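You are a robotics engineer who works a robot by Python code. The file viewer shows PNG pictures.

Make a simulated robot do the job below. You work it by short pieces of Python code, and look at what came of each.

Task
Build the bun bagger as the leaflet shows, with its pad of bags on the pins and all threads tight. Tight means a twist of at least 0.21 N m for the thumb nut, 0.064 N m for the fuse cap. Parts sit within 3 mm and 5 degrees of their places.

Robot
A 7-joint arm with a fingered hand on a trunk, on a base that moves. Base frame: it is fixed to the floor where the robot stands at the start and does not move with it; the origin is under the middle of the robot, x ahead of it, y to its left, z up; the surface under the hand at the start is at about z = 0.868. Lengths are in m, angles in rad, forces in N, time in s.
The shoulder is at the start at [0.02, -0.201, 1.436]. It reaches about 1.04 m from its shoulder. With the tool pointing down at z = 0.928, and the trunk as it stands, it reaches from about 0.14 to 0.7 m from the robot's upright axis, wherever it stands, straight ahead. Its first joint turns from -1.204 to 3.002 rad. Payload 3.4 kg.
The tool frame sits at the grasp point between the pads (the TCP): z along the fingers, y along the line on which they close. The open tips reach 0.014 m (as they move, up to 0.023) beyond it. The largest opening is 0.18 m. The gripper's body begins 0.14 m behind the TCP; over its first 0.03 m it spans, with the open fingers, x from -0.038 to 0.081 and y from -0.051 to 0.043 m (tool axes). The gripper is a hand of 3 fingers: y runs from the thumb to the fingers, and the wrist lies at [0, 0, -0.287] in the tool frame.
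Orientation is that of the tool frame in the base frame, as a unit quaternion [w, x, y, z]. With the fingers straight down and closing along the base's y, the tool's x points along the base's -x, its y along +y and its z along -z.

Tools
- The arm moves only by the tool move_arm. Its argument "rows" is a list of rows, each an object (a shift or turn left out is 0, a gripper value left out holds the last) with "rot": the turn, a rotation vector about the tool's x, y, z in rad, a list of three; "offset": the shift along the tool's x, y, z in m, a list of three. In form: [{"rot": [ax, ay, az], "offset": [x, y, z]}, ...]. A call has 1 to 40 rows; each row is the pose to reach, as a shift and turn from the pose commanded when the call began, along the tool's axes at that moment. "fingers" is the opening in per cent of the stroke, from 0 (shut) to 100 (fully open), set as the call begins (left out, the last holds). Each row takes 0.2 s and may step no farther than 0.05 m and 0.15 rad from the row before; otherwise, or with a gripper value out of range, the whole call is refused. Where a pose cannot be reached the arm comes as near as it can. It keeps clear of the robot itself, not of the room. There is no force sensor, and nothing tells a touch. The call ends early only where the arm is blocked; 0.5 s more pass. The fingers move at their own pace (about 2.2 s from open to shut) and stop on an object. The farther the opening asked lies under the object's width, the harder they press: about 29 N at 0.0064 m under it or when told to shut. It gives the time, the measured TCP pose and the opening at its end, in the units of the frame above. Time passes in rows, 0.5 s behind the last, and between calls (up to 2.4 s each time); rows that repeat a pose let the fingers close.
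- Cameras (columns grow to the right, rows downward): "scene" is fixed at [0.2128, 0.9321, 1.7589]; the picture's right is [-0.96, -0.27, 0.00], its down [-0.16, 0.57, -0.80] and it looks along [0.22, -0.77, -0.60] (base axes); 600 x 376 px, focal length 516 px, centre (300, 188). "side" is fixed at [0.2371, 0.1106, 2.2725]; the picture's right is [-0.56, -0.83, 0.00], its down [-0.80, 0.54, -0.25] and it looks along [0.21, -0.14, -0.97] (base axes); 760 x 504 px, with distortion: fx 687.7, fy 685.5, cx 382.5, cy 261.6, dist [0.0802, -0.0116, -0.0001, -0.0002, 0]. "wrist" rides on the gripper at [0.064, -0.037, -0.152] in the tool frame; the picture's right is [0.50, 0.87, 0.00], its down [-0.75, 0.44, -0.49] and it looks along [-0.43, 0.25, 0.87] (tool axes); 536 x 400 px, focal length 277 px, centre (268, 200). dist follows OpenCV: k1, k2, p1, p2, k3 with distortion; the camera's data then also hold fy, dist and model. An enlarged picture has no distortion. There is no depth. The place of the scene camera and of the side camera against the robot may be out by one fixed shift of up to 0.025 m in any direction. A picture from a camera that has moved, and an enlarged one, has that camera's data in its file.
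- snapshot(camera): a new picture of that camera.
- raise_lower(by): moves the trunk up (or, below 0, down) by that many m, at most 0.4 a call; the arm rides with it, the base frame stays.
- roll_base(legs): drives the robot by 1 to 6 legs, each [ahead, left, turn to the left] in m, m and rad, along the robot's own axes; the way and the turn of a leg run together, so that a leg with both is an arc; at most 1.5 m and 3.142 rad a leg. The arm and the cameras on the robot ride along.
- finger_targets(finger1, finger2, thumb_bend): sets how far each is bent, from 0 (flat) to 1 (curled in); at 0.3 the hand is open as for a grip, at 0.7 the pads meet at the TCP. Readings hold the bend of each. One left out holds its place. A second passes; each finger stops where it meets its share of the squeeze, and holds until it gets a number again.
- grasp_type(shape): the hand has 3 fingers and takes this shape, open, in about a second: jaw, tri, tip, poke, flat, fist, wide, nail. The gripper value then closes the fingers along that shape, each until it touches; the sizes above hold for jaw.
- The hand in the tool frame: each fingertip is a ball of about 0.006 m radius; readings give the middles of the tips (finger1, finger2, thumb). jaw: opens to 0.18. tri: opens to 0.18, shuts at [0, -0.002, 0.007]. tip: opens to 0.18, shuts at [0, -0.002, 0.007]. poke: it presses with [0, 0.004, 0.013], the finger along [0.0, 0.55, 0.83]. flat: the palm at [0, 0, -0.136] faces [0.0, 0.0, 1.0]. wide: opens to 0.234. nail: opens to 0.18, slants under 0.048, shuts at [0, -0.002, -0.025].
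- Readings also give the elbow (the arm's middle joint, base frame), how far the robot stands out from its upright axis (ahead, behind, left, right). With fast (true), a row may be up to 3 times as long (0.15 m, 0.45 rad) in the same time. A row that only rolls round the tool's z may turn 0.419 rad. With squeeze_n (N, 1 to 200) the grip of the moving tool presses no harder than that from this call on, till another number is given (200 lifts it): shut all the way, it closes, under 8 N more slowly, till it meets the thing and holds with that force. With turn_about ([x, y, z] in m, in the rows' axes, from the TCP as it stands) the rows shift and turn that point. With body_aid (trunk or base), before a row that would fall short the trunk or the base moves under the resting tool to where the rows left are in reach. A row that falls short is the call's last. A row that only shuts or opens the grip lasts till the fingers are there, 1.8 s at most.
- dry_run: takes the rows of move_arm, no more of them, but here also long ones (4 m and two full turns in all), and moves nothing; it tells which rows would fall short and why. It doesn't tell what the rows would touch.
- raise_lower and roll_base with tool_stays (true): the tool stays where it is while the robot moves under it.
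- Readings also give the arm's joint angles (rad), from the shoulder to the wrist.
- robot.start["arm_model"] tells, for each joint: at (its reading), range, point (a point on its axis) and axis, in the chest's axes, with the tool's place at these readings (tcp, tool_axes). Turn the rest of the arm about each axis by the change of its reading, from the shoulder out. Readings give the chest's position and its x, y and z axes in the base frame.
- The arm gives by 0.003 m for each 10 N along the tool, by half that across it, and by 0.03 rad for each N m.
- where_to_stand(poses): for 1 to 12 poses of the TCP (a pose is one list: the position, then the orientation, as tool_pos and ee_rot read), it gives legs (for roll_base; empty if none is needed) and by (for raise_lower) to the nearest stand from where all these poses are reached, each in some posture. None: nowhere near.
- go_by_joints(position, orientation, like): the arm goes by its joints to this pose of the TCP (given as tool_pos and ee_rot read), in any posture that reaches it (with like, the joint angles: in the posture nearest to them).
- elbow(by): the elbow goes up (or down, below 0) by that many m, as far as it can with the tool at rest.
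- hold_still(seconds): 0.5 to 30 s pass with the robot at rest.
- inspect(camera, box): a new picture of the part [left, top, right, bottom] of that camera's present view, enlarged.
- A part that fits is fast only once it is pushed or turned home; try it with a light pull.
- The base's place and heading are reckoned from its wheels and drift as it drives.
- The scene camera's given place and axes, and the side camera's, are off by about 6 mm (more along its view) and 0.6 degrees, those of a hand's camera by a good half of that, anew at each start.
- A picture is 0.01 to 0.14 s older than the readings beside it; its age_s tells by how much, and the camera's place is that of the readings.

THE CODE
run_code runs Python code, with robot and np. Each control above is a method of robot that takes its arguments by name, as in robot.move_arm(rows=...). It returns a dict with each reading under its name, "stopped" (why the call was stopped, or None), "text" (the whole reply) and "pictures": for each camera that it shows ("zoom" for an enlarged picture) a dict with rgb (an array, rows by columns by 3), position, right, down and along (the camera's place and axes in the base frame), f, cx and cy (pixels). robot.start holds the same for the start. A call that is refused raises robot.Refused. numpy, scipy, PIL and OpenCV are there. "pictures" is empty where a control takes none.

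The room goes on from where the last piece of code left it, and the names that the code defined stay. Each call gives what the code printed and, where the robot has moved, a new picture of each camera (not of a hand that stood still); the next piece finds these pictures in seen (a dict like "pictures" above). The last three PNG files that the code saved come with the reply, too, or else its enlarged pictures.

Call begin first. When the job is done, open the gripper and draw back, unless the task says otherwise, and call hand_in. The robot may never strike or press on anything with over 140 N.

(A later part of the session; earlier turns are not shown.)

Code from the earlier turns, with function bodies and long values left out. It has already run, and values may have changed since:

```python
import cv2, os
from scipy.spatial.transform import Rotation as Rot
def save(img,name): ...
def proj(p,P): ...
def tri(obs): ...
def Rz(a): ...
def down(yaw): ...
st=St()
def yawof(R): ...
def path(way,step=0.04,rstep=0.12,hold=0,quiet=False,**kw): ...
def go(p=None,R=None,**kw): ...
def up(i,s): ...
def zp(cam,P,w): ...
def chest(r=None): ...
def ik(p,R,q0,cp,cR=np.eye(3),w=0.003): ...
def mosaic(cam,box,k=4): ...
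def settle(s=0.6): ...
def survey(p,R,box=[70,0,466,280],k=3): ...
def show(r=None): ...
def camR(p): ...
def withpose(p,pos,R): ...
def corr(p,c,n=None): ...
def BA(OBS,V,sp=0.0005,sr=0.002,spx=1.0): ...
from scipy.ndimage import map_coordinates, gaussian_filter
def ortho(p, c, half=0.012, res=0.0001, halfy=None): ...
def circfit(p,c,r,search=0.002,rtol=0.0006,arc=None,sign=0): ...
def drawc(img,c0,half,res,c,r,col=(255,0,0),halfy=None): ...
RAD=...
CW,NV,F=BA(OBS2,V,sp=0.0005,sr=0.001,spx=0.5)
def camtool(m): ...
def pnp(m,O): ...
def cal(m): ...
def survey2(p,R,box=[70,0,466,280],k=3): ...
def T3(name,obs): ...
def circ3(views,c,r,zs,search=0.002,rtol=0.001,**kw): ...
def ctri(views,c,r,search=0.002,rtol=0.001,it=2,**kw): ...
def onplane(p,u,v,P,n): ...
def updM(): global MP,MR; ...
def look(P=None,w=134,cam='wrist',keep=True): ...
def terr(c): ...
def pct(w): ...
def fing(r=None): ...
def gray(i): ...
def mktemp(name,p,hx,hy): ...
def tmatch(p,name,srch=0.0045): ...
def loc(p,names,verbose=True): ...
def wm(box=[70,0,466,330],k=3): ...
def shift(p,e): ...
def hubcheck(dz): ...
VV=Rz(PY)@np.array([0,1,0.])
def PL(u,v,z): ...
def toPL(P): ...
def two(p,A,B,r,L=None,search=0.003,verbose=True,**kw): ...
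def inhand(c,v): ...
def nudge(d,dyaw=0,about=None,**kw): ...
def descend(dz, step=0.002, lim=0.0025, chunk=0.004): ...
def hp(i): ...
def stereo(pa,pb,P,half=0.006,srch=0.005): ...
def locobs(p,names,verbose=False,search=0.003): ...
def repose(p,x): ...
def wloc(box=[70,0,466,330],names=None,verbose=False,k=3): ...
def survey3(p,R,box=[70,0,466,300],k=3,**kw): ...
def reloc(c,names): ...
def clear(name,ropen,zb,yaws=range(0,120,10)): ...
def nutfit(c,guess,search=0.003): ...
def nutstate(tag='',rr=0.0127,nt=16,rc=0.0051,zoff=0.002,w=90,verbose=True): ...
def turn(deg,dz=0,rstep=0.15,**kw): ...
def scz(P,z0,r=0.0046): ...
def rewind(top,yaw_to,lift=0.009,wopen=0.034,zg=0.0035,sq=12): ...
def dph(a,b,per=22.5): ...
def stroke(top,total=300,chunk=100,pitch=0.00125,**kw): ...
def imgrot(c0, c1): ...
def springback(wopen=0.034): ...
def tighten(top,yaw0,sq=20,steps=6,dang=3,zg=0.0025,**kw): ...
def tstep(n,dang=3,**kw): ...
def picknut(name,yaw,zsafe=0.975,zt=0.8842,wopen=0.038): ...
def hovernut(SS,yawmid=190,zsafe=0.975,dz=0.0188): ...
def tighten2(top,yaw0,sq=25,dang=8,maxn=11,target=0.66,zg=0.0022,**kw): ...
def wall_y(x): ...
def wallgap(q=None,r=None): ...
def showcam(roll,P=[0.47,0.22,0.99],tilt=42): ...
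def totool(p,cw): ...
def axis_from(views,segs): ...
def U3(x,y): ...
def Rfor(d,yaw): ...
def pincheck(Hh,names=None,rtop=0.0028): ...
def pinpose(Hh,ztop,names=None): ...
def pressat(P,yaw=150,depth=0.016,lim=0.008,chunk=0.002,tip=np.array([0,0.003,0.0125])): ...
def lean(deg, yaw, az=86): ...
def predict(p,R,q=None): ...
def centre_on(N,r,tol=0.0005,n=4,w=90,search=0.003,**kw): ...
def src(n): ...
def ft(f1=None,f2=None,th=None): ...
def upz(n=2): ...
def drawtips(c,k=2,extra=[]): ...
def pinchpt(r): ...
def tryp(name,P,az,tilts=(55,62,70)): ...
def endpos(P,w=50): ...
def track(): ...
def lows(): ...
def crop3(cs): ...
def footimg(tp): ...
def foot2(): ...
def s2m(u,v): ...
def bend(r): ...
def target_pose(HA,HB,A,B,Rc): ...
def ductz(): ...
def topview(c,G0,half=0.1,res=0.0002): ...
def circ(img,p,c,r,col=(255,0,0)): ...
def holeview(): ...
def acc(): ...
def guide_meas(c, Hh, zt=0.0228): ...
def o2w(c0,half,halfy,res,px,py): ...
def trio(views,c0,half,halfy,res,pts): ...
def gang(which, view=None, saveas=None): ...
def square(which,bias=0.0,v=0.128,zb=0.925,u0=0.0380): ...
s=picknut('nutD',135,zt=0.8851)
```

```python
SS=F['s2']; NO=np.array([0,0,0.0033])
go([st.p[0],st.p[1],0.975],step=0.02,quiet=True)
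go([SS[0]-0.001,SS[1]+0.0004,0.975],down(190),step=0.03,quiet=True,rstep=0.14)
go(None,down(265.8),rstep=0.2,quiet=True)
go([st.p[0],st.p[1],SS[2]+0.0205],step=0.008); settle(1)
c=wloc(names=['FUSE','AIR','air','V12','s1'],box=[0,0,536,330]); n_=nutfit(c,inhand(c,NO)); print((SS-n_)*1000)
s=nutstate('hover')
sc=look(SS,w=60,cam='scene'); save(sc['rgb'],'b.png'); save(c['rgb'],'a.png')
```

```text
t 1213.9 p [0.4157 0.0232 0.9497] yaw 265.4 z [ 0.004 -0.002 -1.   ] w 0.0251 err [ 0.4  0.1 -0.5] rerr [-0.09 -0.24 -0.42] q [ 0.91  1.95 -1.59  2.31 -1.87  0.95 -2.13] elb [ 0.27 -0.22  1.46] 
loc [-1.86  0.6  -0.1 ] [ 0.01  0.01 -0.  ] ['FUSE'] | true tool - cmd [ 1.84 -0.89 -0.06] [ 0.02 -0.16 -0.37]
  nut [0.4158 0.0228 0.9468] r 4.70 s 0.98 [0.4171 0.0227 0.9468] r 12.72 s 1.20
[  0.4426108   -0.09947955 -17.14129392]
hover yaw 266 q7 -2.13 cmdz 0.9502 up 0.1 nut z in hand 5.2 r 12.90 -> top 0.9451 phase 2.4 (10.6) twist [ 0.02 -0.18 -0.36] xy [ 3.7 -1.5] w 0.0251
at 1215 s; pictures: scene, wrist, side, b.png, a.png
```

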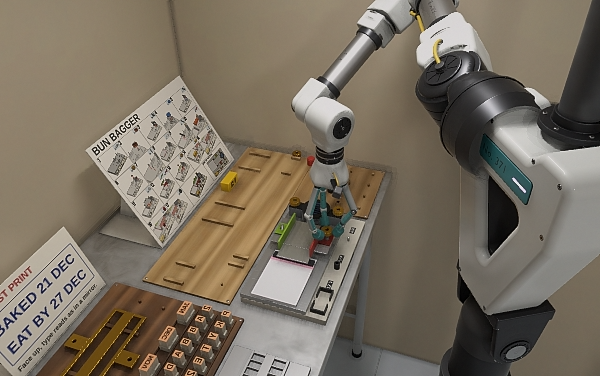

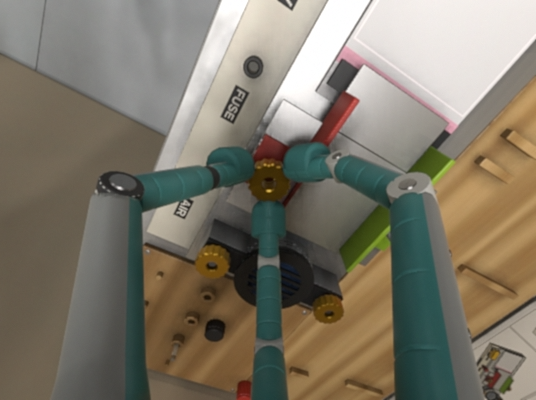

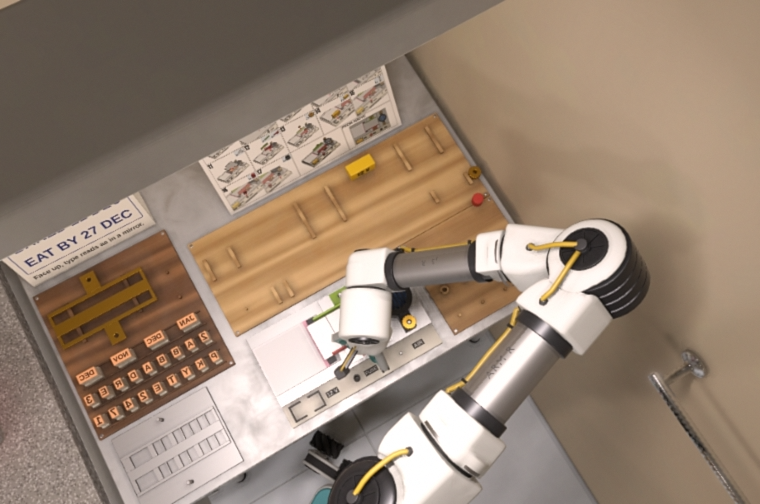

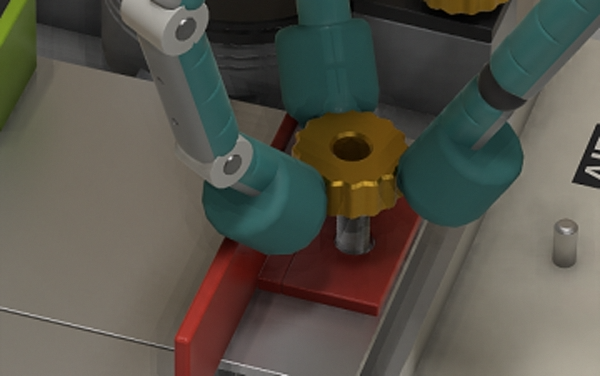

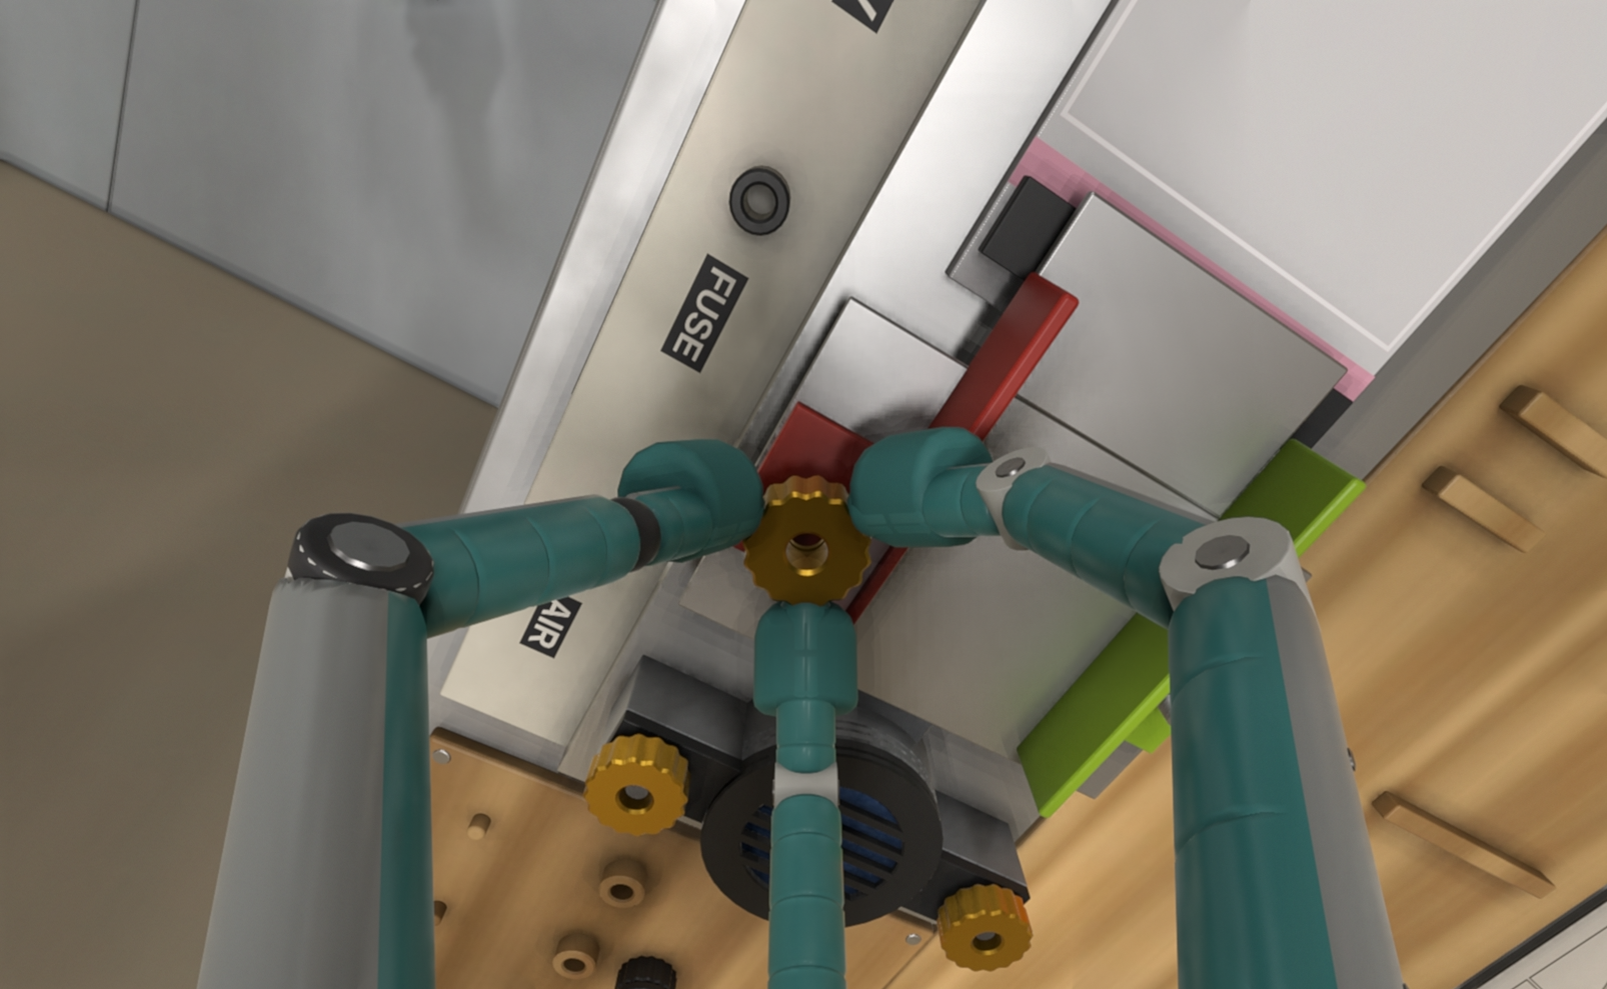

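```python
RAD['fuse']=RAD.get('fuse',0.0034)
c=wloc(names=['FUSE','fuse'],box=[0,0,536,330],verbose=True)
X,e=tri([(c,807,551),(sc,351,147)]); print(X,e)
n2,r2,s2_=circfit(c,X,0.0129,0.002,0.0004); n3,r3,s3=circfit(sc,X,0.005,0.002,0.0004); print(n2,r2,s2_,n3,r3,s3)
X,e=tri([(c,*proj(c,n2)[0]),(sc,*proj(sc,n3)[0])]); print(X,e,(SS-X)*1000,'in hand',c['tR'].T@(X-c['tp'])*1000)
im=sc['rgb'].copy(); circ(im,sc,X,0.0129); circ(im,sc,[SS[0],SS[1],0.915],0.004,(0,255,0));
z=look(X,w=70); z=repose(z,c['x']); im2=z['rgb'].copy(); circ(im2,z,X,0.0129); circ(im2,z,X,0.005)
save(np.hstack([up(im,2)[:752],cv2.resize(im2,(1008,752))])[:,200:],'a.png')
```

```text
FUSE [ 1.91 -0.66] s 0.96 
   fuse [2.02 0.32] s 1.69 
loc [-2.01 -0.69 -6.13] [-0.    0.01 -0.  ] ['FUSE', 'fuse'] | true tool - cmd [ 1.69 -2.2  -6.08] [ 0.01 -0.17 -0.36]
[0.41596902 0.02499097 0.94782621] [array([3.7, 1.8]), array([3.3, 1. ])]
[0.41623082 0.02469177 0.94782621] 0.012831592355216309 1.043124794960022 [0.41674861 0.02457686 0.94782621] 0.005172946800152476 1.3964684009552002
[0.41647458 0.02470177 0.94789002] [array([1.1, 0.6]), array([1. , 0.3])] [ -0.18777502  -2.02903567 -18.20051419] in hand [ 3.78302709 -0.79411498 -3.78026745]
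at 1215 s; pictures: none, as the robot has not moved
```

```python
c=wloc(names=['FUSE'],box=[0,0,536,330],verbose=True)
X,e=tri([(c,807,551),(sc,351,147)]); print(X,e)
n2,r2,s2_=circfit(c,X,0.0129,0.002,0.0004); n3,r3,s3=circfit(sc,X,0.005,0.002,0.0004); print(n2,r2,s2_,n3,r3,s3)
X,e=tri([(c,*proj(c,n2)[0]),(sc,*proj(sc,n3)[0])]); print(X,e,(SS-X)*1000,'in hand',c['tR'].T@(X-c['tp'])*1000)
im=sc['rgb'].copy(); circ(im,sc,X,0.0129); circ(im,sc,[SS[0],SS[1],0.915],0.004,(0,255,0));circ(im,sc,[SS[0],SS[1],0.922],0.004,(0,255,0));
z=look(X,w=70); z=repose(z,c['x']); im2=z['rgb'].copy(); circ(im2,z,X,0.0129); circ(im2,z,X,0.005)
save(np.hstack([up(im,2)[:752,300:1100],cv2.resize(im2,(1008,752))]),'a.png')
```

```text
FUSE [ 1.91 -0.65] s 0.97 
loc [-1.85  0.6  -0.1 ] [ 0.01  0.01 -0.  ] ['FUSE'] | true tool - cmd [ 1.84 -0.9  -0.06] [ 0.02 -0.16 -0.37]
[0.41708725 0.02295884 0.94612105] [array([0.5, 0.3]), array([0.5, 0.2])]
[0.41725937 0.0223719  0.94612105] 0.01277835843251231 1.2034847736358643 [0.4171554  0.02267244 0.94612105] 0.00518291516591207 1.3965258598327637
[0.41730535 0.02218593 0.94569283] [array([-0.2, -0.1]), array([-0.2, -0.1])] [ -1.01854559   0.4867987  -16.00332689] in hand [0.02180518 0.16388468 4.4395841 ]
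at 1215 s; pictures: a.png
```

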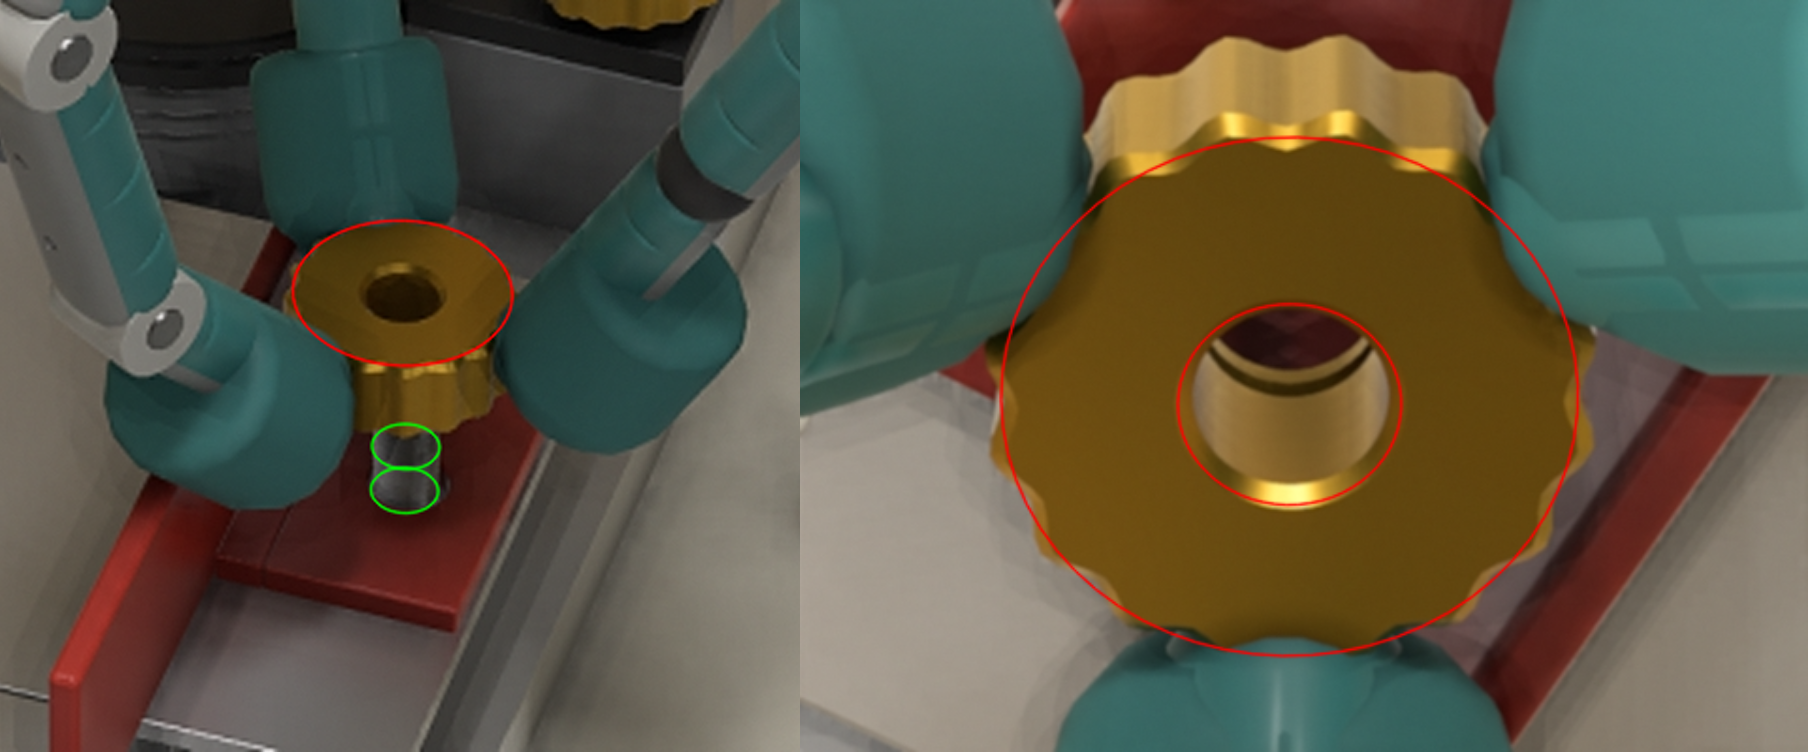

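```python
NO=np.array([0,0,0.0041])
nudge([-0.0009,0.0002,0],quiet=True); settle(0.6)
c=wloc(names=['FUSE'],box=[0,0,536,330]); n_=circfit(c,inhand(c,NO),0.0131,0.001,0.0004)[0]; print((SS-n_)*1000)
descend(0.009,step=0.001,chunk=0.0015,lim=0.0019)
zt,cs=scz(SS,0.938); save(cs['rgb'],'b.png'); s=nutstate(zoff=0.004); save(s['c']['rgb'],'a.png')
```

```text
loc [-0.31 -0.12  0.03] [-0.  0. -0.] ['FUSE'] | true tool - cmd [ 2.04 -0.67 -0.32] [ 0.04 -0.23 -0.39]
[ -0.12583434  -0.6053294  -16.08402152]
  z cmd 0.9487 held up 0.1 mm, xy err [ 2.4 -1.2] rot [ 0.13 -0.21 -0.31] w 0.0251
  z cmd 0.9472 held up -1.7 mm, xy err [ 2.6 -0.8] rot [ 0.09 -0.22 -0.35] w 0.0251
  z cmd 0.9457 held up 0.1 mm, xy err [ 0.6 -1.2] rot [ 0.03 -0.22 -0.37] w 0.0238
  z cmd 0.9442 held up -1.4 mm, xy err [ 2.7 -1.1] rot [ 0.13 -0.19 -0.35] w 0.0239
  z cmd 0.9427 held up 0.2 mm, xy err [1.6 0.5] rot [ 0.09 -0.2  -0.36] w 0.0239
  z cmd 0.9412 held up 0.5 mm, xy err [ 2.  -1.2] rot [ 0.04 -0.13 -0.35] w 0.0239
   scene top z 0.9359 lat 0.0 r 4.25 s 2.22
 yaw 266 q7 -2.11 cmdz 0.9412 up 0.5 nut z in hand 4.6 r 12.86 -> top 0.9371 phase 5.8 (4.1) twist [ 0.04 -0.13 -0.35] xy [ 2.  -1.2] w 0.0239
at 1220 s; pictures: scene, wrist, side, b.png, a.png
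```

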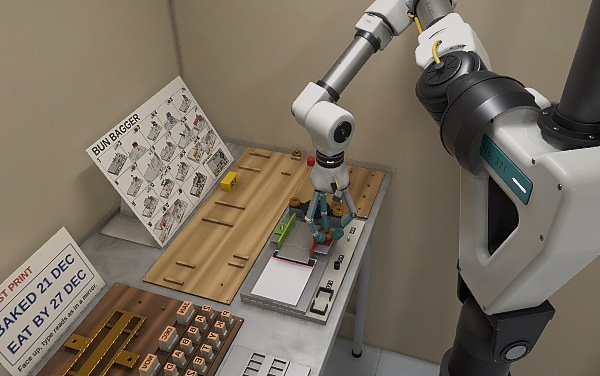

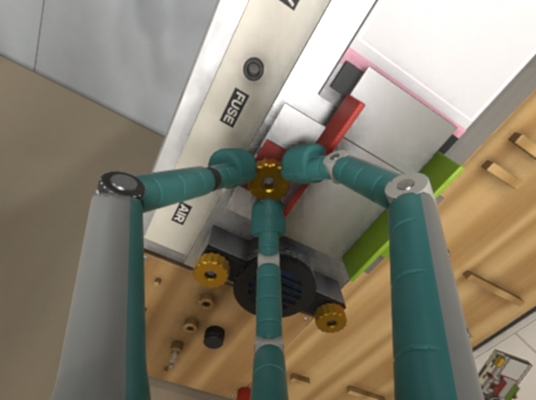

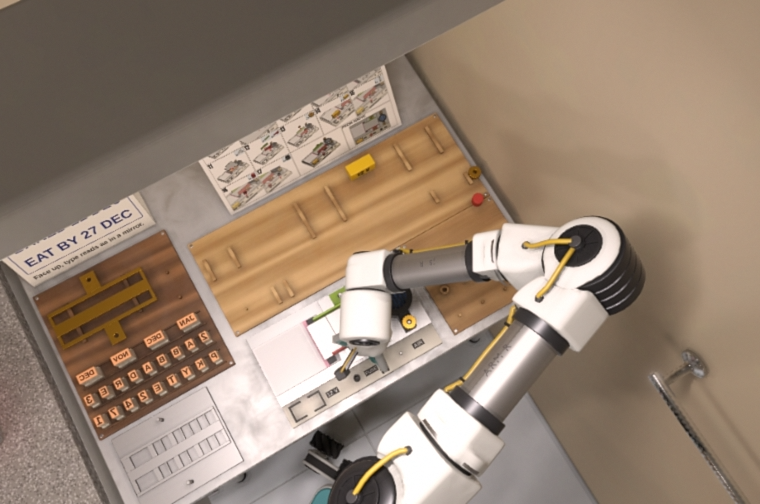

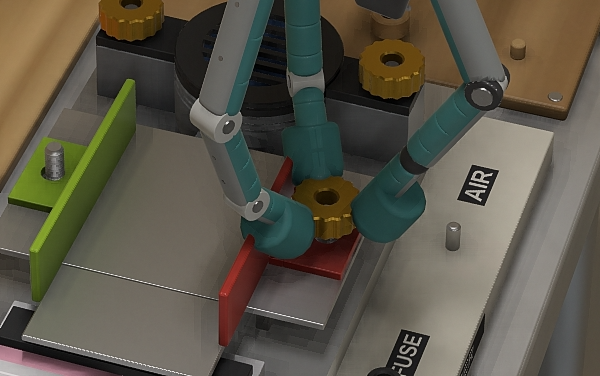

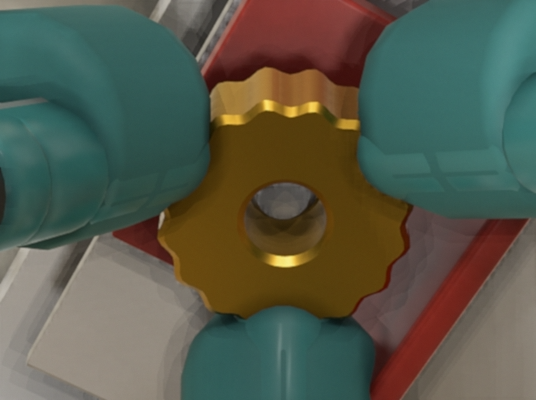

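```python
for i in range(3):
    nudge([0,0,-0.0012],step=0.001,quiet=True); settle(0.5)
    zt,cs=scz(SS,zt-0.001); s=nutstate(zoff=0.004); print(upz(3)*1000)
gang('r'); save(cs['rgb'],'b.png');  save(s['c']['rgb'],'a.png')
```

```text
scene top z 0.9346 lat 0.2 r 4.31 s 2.05
 yaw 266 q7 -2.11 cmdz 0.9400 up -0.6 nut z in hand 4.4 r 12.85 -> top 0.9350 phase 7.0 (4.5) twist [ 0.11 -0.25 -0.27] xy [ 2.3 -1.3] w 0.0242
[ 2.32452495 -1.30993872 -0.61556463]
   scene top z 0.9336 lat 0.1 r 4.30 s 2.11
 yaw 266 q7 -2.11 cmdz 0.9388 up 0.8 nut z in hand 4.4 r 12.88 -> top 0.9352 phase 6.8 (2.8) twist [ 0.07 -0.13 -0.35] xy [ 2.2 -1.5] w 0.0242
[ 2.21785779 -1.45341002  0.75985007]
   scene top z 0.9336 lat 0.0 r 4.32 s 2.14
 yaw 266 q7 -2.11 cmdz 0.9376 up 1.5 nut z in hand 3.3 r 12.97 -> top 0.9358 phase 6.9 (3.0) twist [ 0.04 -0.14 -0.39] xy [ 1.9 -1.3] w 0.0245
[ 1.89845632 -1.25769869  1.50185243]
guide r angle 0.29  wall centre u -37.6 n 65 v range [ 73. 158.]
at 1223 s; pictures: scene, wrist, side, b.png, a.png
```

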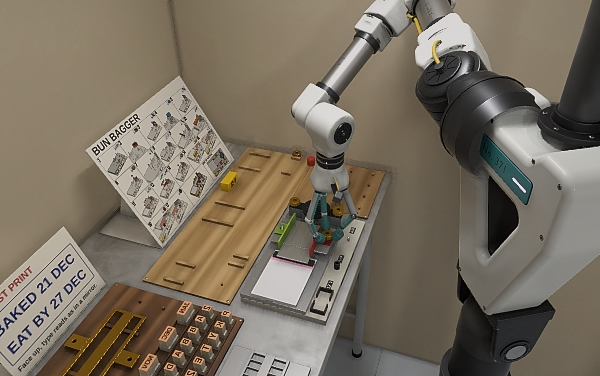

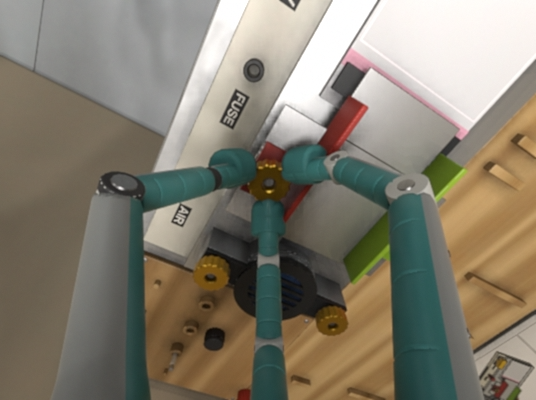

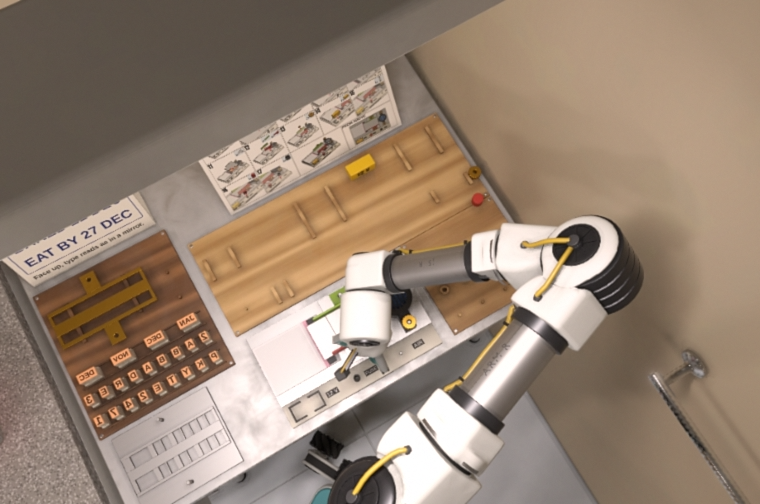

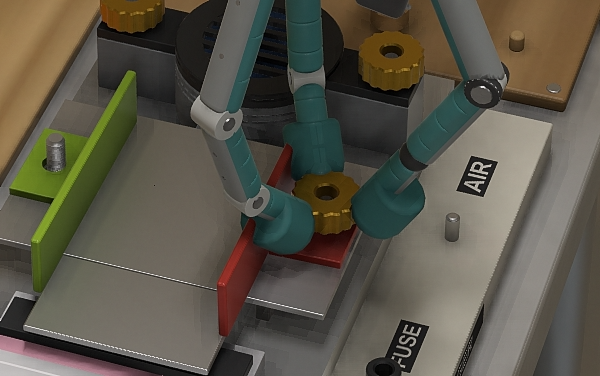

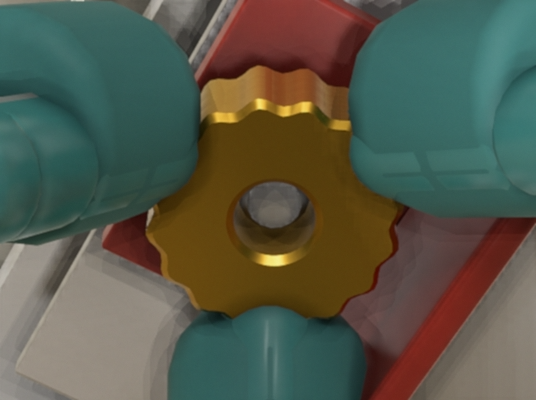

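```python
nudge([0,0,0.0008],quiet=True)
ft(None,None,bend(0.025)); ft(bend(0.0200),bend(0.0200),None)
nudge([0,0,0.016],step=0.003,quiet=True); settle(0.6)
zt,cs=scz(SS,0.934); gang('r'); save(cs['rgb'],'b.png')
def nutph(P,top,w=70,rr=0.0131,c=None):
    # absolute knurl phase (deg, mod 22.5, + = counter-clockwise) from the scene or wrist camera
    c=c or look([P[0],P[1],top],w,keep=False)
    n1,r1,s1=circfit(c,np.array([P[0],P[1],top]),rr,0.002,0.0005)
    th=np.radians(np.arange(0,360,1.)); U=np.stack([np.cos(th),np.sin(th),0*th],1)
    im=c['rgb'].astype(np.float32); im=im[...,1]-im[...,2]+0.3*im[...,0]
    v=np.mean([map_coordinates(im,(proj(c,n1+U*(r1+dr))-0.5).T[::-1],order=1,mode='nearest') for dr in (-0.0002,0.0001,0.0004)],0)
    v=v-gaussian_filter(v,12,mode='wrap'); z=(v*np.exp(1j*16*th)).mean(); return np.degrees(np.angle(z))/16,abs(z),n1,c
ph=nutph(SS,0.934); print(ph[:3]); save(ph[3]['rgb'],'a.png')
```

```text
bend [0.66, 0.66, 0.6] [[13.8, 7.1, 6.6], [-13.6, 7.2, 5.6], [-0.8, -25.7, 5.1]] None
bend [0.64, 0.64, 0.61] [[17.8, 8.9, 7.1], [-17.2, 9.9, 7.4], [0.5, -25.9, 7.1]] None
   scene top z 0.9336 lat 0.2 r 4.31 s 2.05
guide r angle 0.28  wall centre u -38.4 n 51 v range [ 73. 158.]
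(np.float64(10.242591575986603), np.float64(5.504578791901094), array([0.41662353, 0.02049089, 0.934     ]))
at 1228 s; pictures: scene, wrist, side, b.png, a.png
```

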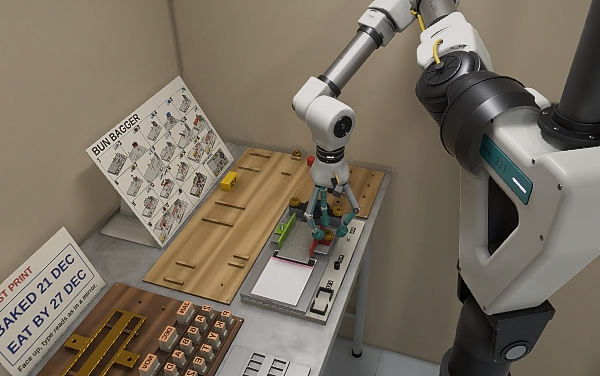

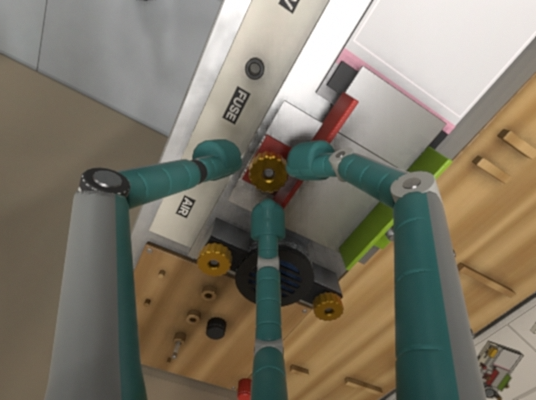

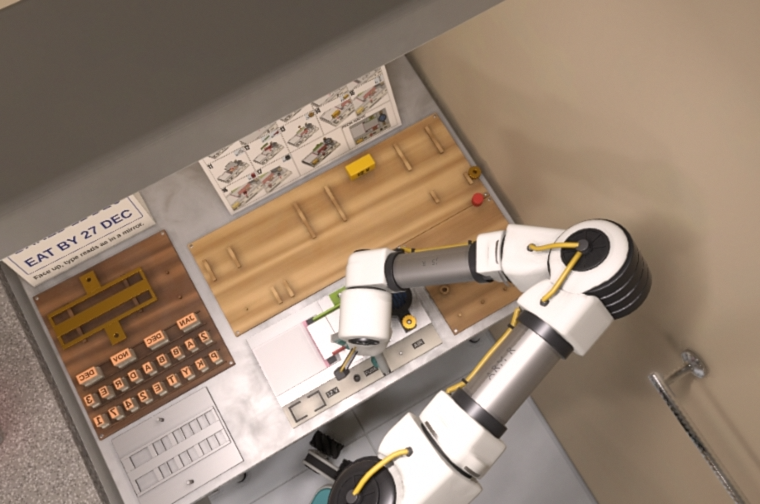

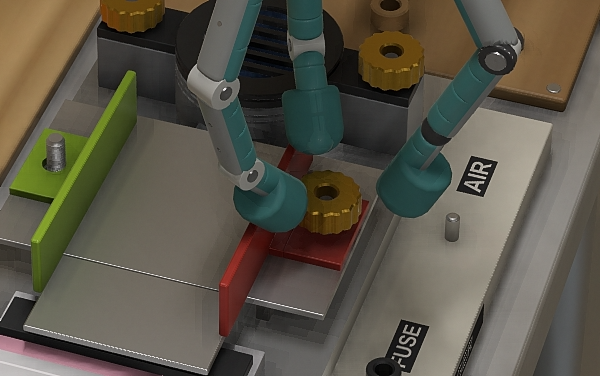

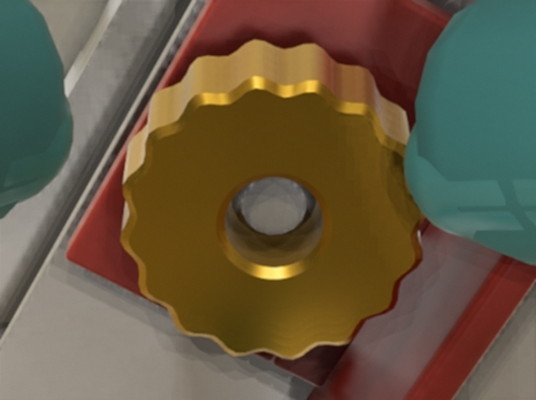

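```python
def roll_to(y_from,y_to,p=None,rstep=0.36):
    # explicit continuous yaw
    n=int(np.ceil(abs(y_to-y_from)/20)); p0=st.p.copy(); R0=st.R
    return path([(p0,Rz((y_to-y_from)*i/n)@R0) for i in range(1,n+1)],rstep=rstep,quiet=True)
def spin(SS,top,deg=300,r=0.009,press=0.002,off=np.array([0.0015,-0.0007,0]),chunks=3,verbose=True):
    zc=top+0.0135
    go([SS[0]-off[0],SS[1]-off[1],zc+0.006],quiet=True,step=0.004)
    back=np.degrees(st.r['joint angles'][6]+2.62)
    if back>3: roll_to(0,back)
    go([st.p[0],st.p[1],zc-press],step=0.002,quiet=True); ims=[]
    for i in range(chunks+1):
        if i: turn(deg/chunks,-0.00125*deg/chunks/360,rstep=0.2)
        c=look(st.p+[0,0,-0.013],w=70,keep=False); ims.append(c['rgb'][::2,::2])
        if verbose: print('  yaw %.0f q7 %.2f'%(yawof(st.R)%360,st.r['joint angles'][6]),np.round((c['tp']-st.p)*1000,1),'tw %.2f'%np.degrees(Rot.from_matrix(c['tR']@st.R.T).as_rotvec()[2]),np.round(np.array(st.r['fingertips'])*1000).tolist(),st.r['stopped'])
    go(st.p+[0,0,press+0.006],step=0.003,quiet=True)
    return ims
go(st.p+[0,0,0.004],quiet=True,squeeze_n=30); ft(bend(0.009),bend(0.009),bend(0.009))
ims=spin(SS,0.9345)
go(st.p+[0,0,0.02],quiet=True); settle(0.5)
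zt,cs=scz(SS,0.933); gang('r'); save(cs['rgb'],'b.png'); save(up(np.hstack(ims),1),'a.png')
```

```text
bend [0.68, 0.68, 0.68] [[10.6, 6.0, 7.1], [-10.0, 4.4, 7.5], [0.0, -11.2, 8.4]] None
  yaw 294 q7 -2.62 [ 1.6 -0.4  4. ] tw -0.45 [[9.0, 6.0, 6.0], [-10.0, 4.0, 8.0], [0.0, -11.0, 7.0]] None
  yaw 194 q7 -0.90 [3.  1.1 3.7] tw 0.04 [[7.0, 8.0, 7.0], [-14.0, -1.0, 7.0], [-0.0, -10.0, 6.0]] None
  yaw 94 q7 0.82 [-0.2  0.2  4.7] tw -0.11 [[9.0, 5.0, 7.0], [-8.0, 4.0, 6.0], [-0.0, -10.0, 6.0]] None
  yaw 354 q7 2.53 [ 0.5 -1.8  3.7] tw 0.20 [[10.0, 1.0, 6.0], [-2.0, 13.0, 6.0], [-0.0, -12.0, 6.0]] None
   scene top z 0.9329 lat 0.2 r 4.30 s 1.97
guide r angle -0.13  wall centre u -38.1 n 71 v range [ 52. 158.]
at 1242 s; pictures: scene, wrist, side, b.png, a.png
```

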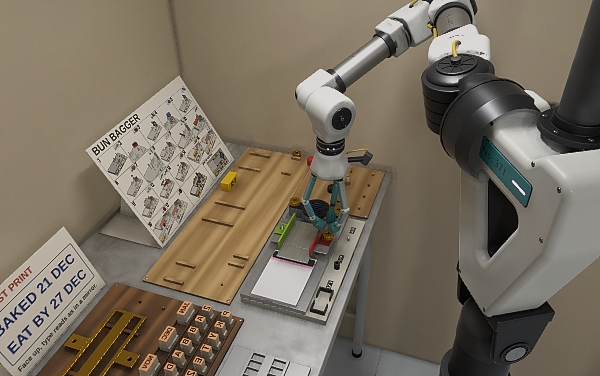

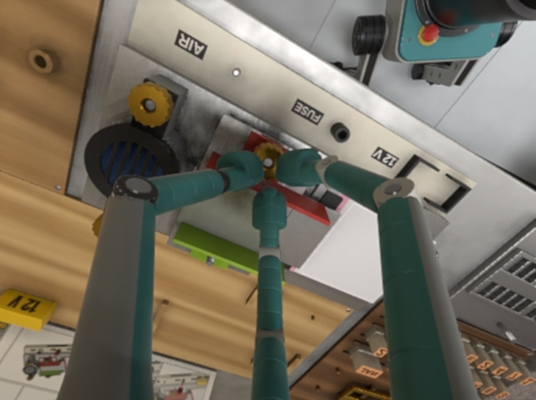

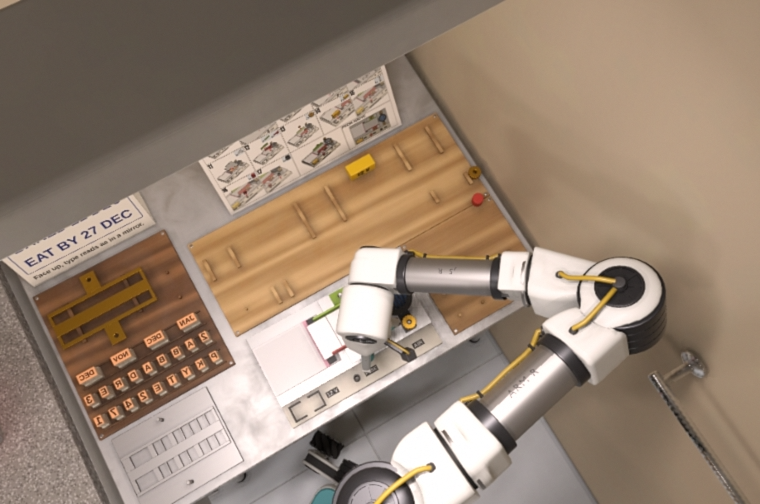

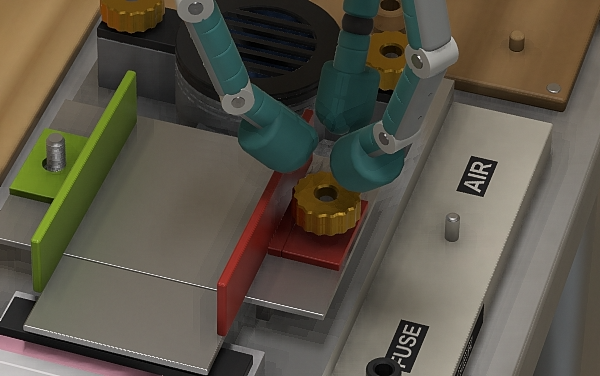

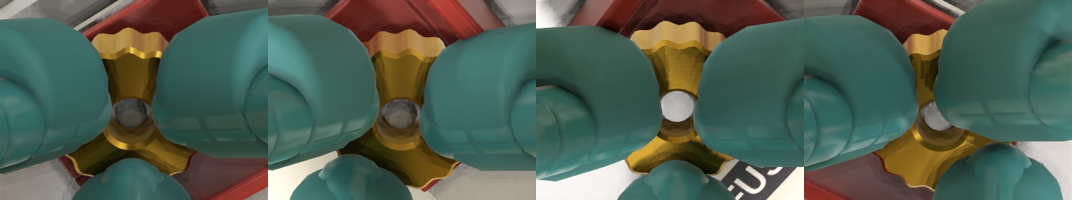

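```python
for k in range(2):
    ft(bend(0.0085),bend(0.0085),bend(0.0085))
    ims=spin(SS,zt+0.0009,press=0.0006,off=np.array([0.0012,-0.0006,0]))
    go(st.p+[0,0,0.018],quiet=True); settle(0.5)
    zt,cs=scz(SS,zt-0.001); gang('r')
save(cs['rgb'],'b.png'); save(up(np.hstack(ims),1),'a.png')
```

```text
bend [0.69, 0.69, 0.69] [[7.8, 3.7, 7.1], [-6.9, 4.3, 7.3], [-0.4, -9.5, 8.5]] None
  yaw 289 q7 -2.53 [ 0.9 -0.8  2.1] tw -0.23 [[7.0, 4.0, 7.0], [-7.0, 4.0, 6.0], [0.0, -8.0, 7.0]] None
  yaw 189 q7 -0.81 [ 2.4 -0.9  4.6] tw -0.11 [[7.0, 5.0, 7.0], [-7.0, 6.0, 7.0], [-1.0, -9.0, 6.0]] None
  yaw 89 q7 0.91 [1.9 0.4 4.6] tw -0.04 [[9.0, 4.0, 7.0], [-8.0, 6.0, 8.0], [-0.0, -11.0, 8.0]] None
  yaw 349 q7 2.62 [ 2.6 -0.5  2.9] tw 0.25 [[7.0, 3.0, 8.0], [-7.0, 4.0, 8.0], [-0.0, -11.0, 8.0]] None
   scene top z 0.9322 lat 0.2 r 4.22 s 1.63
guide r angle 0.01  wall centre u -38.2 n 71 v range [ 52. 158.]
bend [0.69, 0.69, 0.68] [[6.5, 5.2, 7.0], [-6.9, 5.2, 6.6], [-0.3, -10.0, 6.6]] None
  yaw 289 q7 -2.52 [ 4.  -0.4  1.8] tw -0.05 [[7.0, 4.0, 6.0], [-8.0, 4.0, 7.0], [-0.0, -10.0, 7.0]] None
  yaw 189 q7 -0.81 [ 2.5 -0.6  3.7] tw -0.06 [[4.0, 6.0, 8.0], [-6.0, 5.0, 8.0], [0.0, -8.0, 8.0]] None
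  yaw 89 q7 0.92 [1.8 0.7 2.5] tw -0.10 [[8.0, 9.0, 6.0], [-4.0, 7.0, 7.0], [1.0, -8.0, 7.0]] None
  yaw 349 q7 2.62 [ 0.3 -0.7  3.5] tw -0.21 [[12.0, 4.0, 8.0], [-7.0, 4.0, 7.0], [-1.0, -7.0, 6.0]] None
   scene top z 0.9319 lat 0.1 r 4.26 s 1.52
guide r angle -0.66  wall centre u -37.9 n 71 v range [ 52. 158.]
at 1278 s; pictures: scene, wrist, side, b.png, a.png
```

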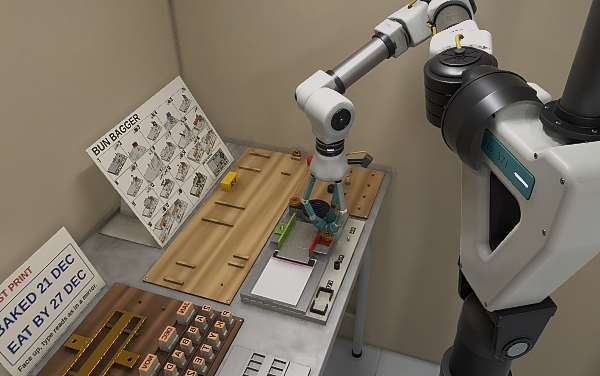

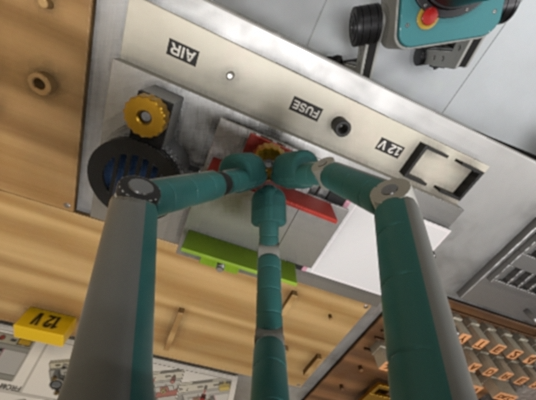

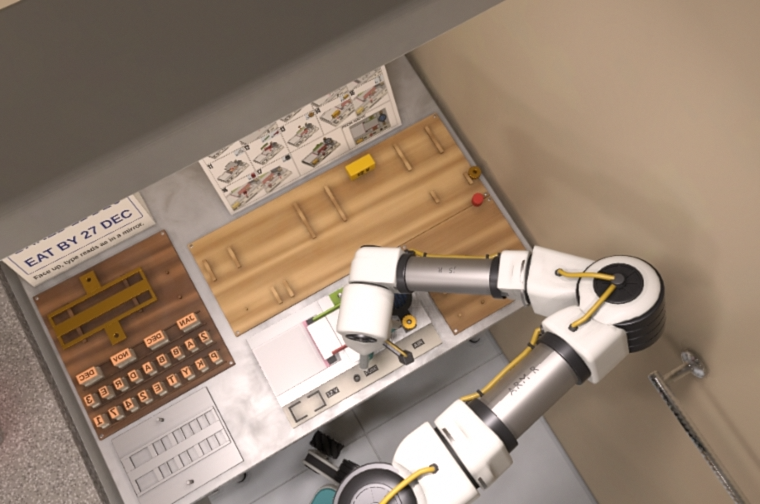

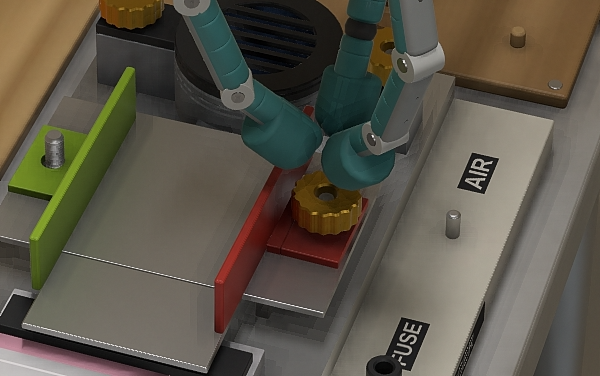

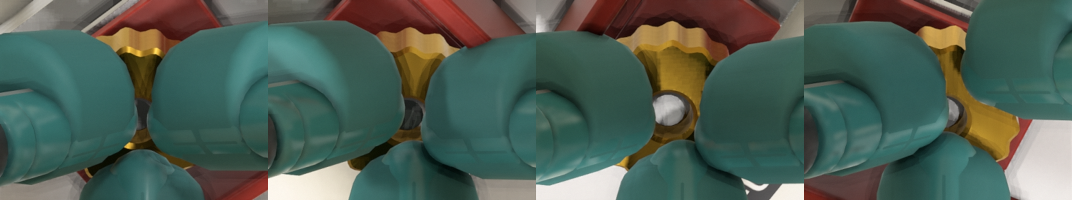

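```python
go([SS[0]-0.01,SS[1]+0.0,0.975],quiet=True,fingers=40); roll_to(0,90); roll_to(0,90)
settle(0.6)
c=wloc(names=['FUSE','AIR','air','V12','s1'],box=[0,0,536,330])
cs=look([SS[0],SS[1],0.925],40,'scene')
cz=repose(look([SS[0],SS[1],0.927],60),c['x'])
X,r_=ctri([cz,cs],[SS[0],SS[1],0.932],0.0131,0.002,0.0005)
X2,r_=ctri([cz,cs],X,0.0051,0.001,0.0003)
im=cs['rgb'].copy(); circ(im,cs,X,0.0131); im2=cz['rgb'].copy(); circ(im2,cz,X,0.0131); circ(im2,cz,SS,0.003,(0,255,0))
save(np.hstack([up(im,2)[:752,200:1000],cv2.resize(im2,(1008,752))]),'a.png')
```

```text
loc [ 1.25  0.88 -0.35] [-0.   -0.01 -0.02] ['FUSE', 'AIR', 'air', 'V12'] | true tool - cmd [ 1.11 -1.06  0.81] [-0.11 -0.13 -0.22]
[0.416  0.0224 0.9319] r [13.12, 13.22] [[0.2, 1.1], [-0.5, 0.2]]
[0.4159 0.0223 0.9324] r [4.94, 4.99] [[-0.2, -1.0], [0.4, -0.2]]
at 1283 s; pictures: scene, wrist, side, a.png
```

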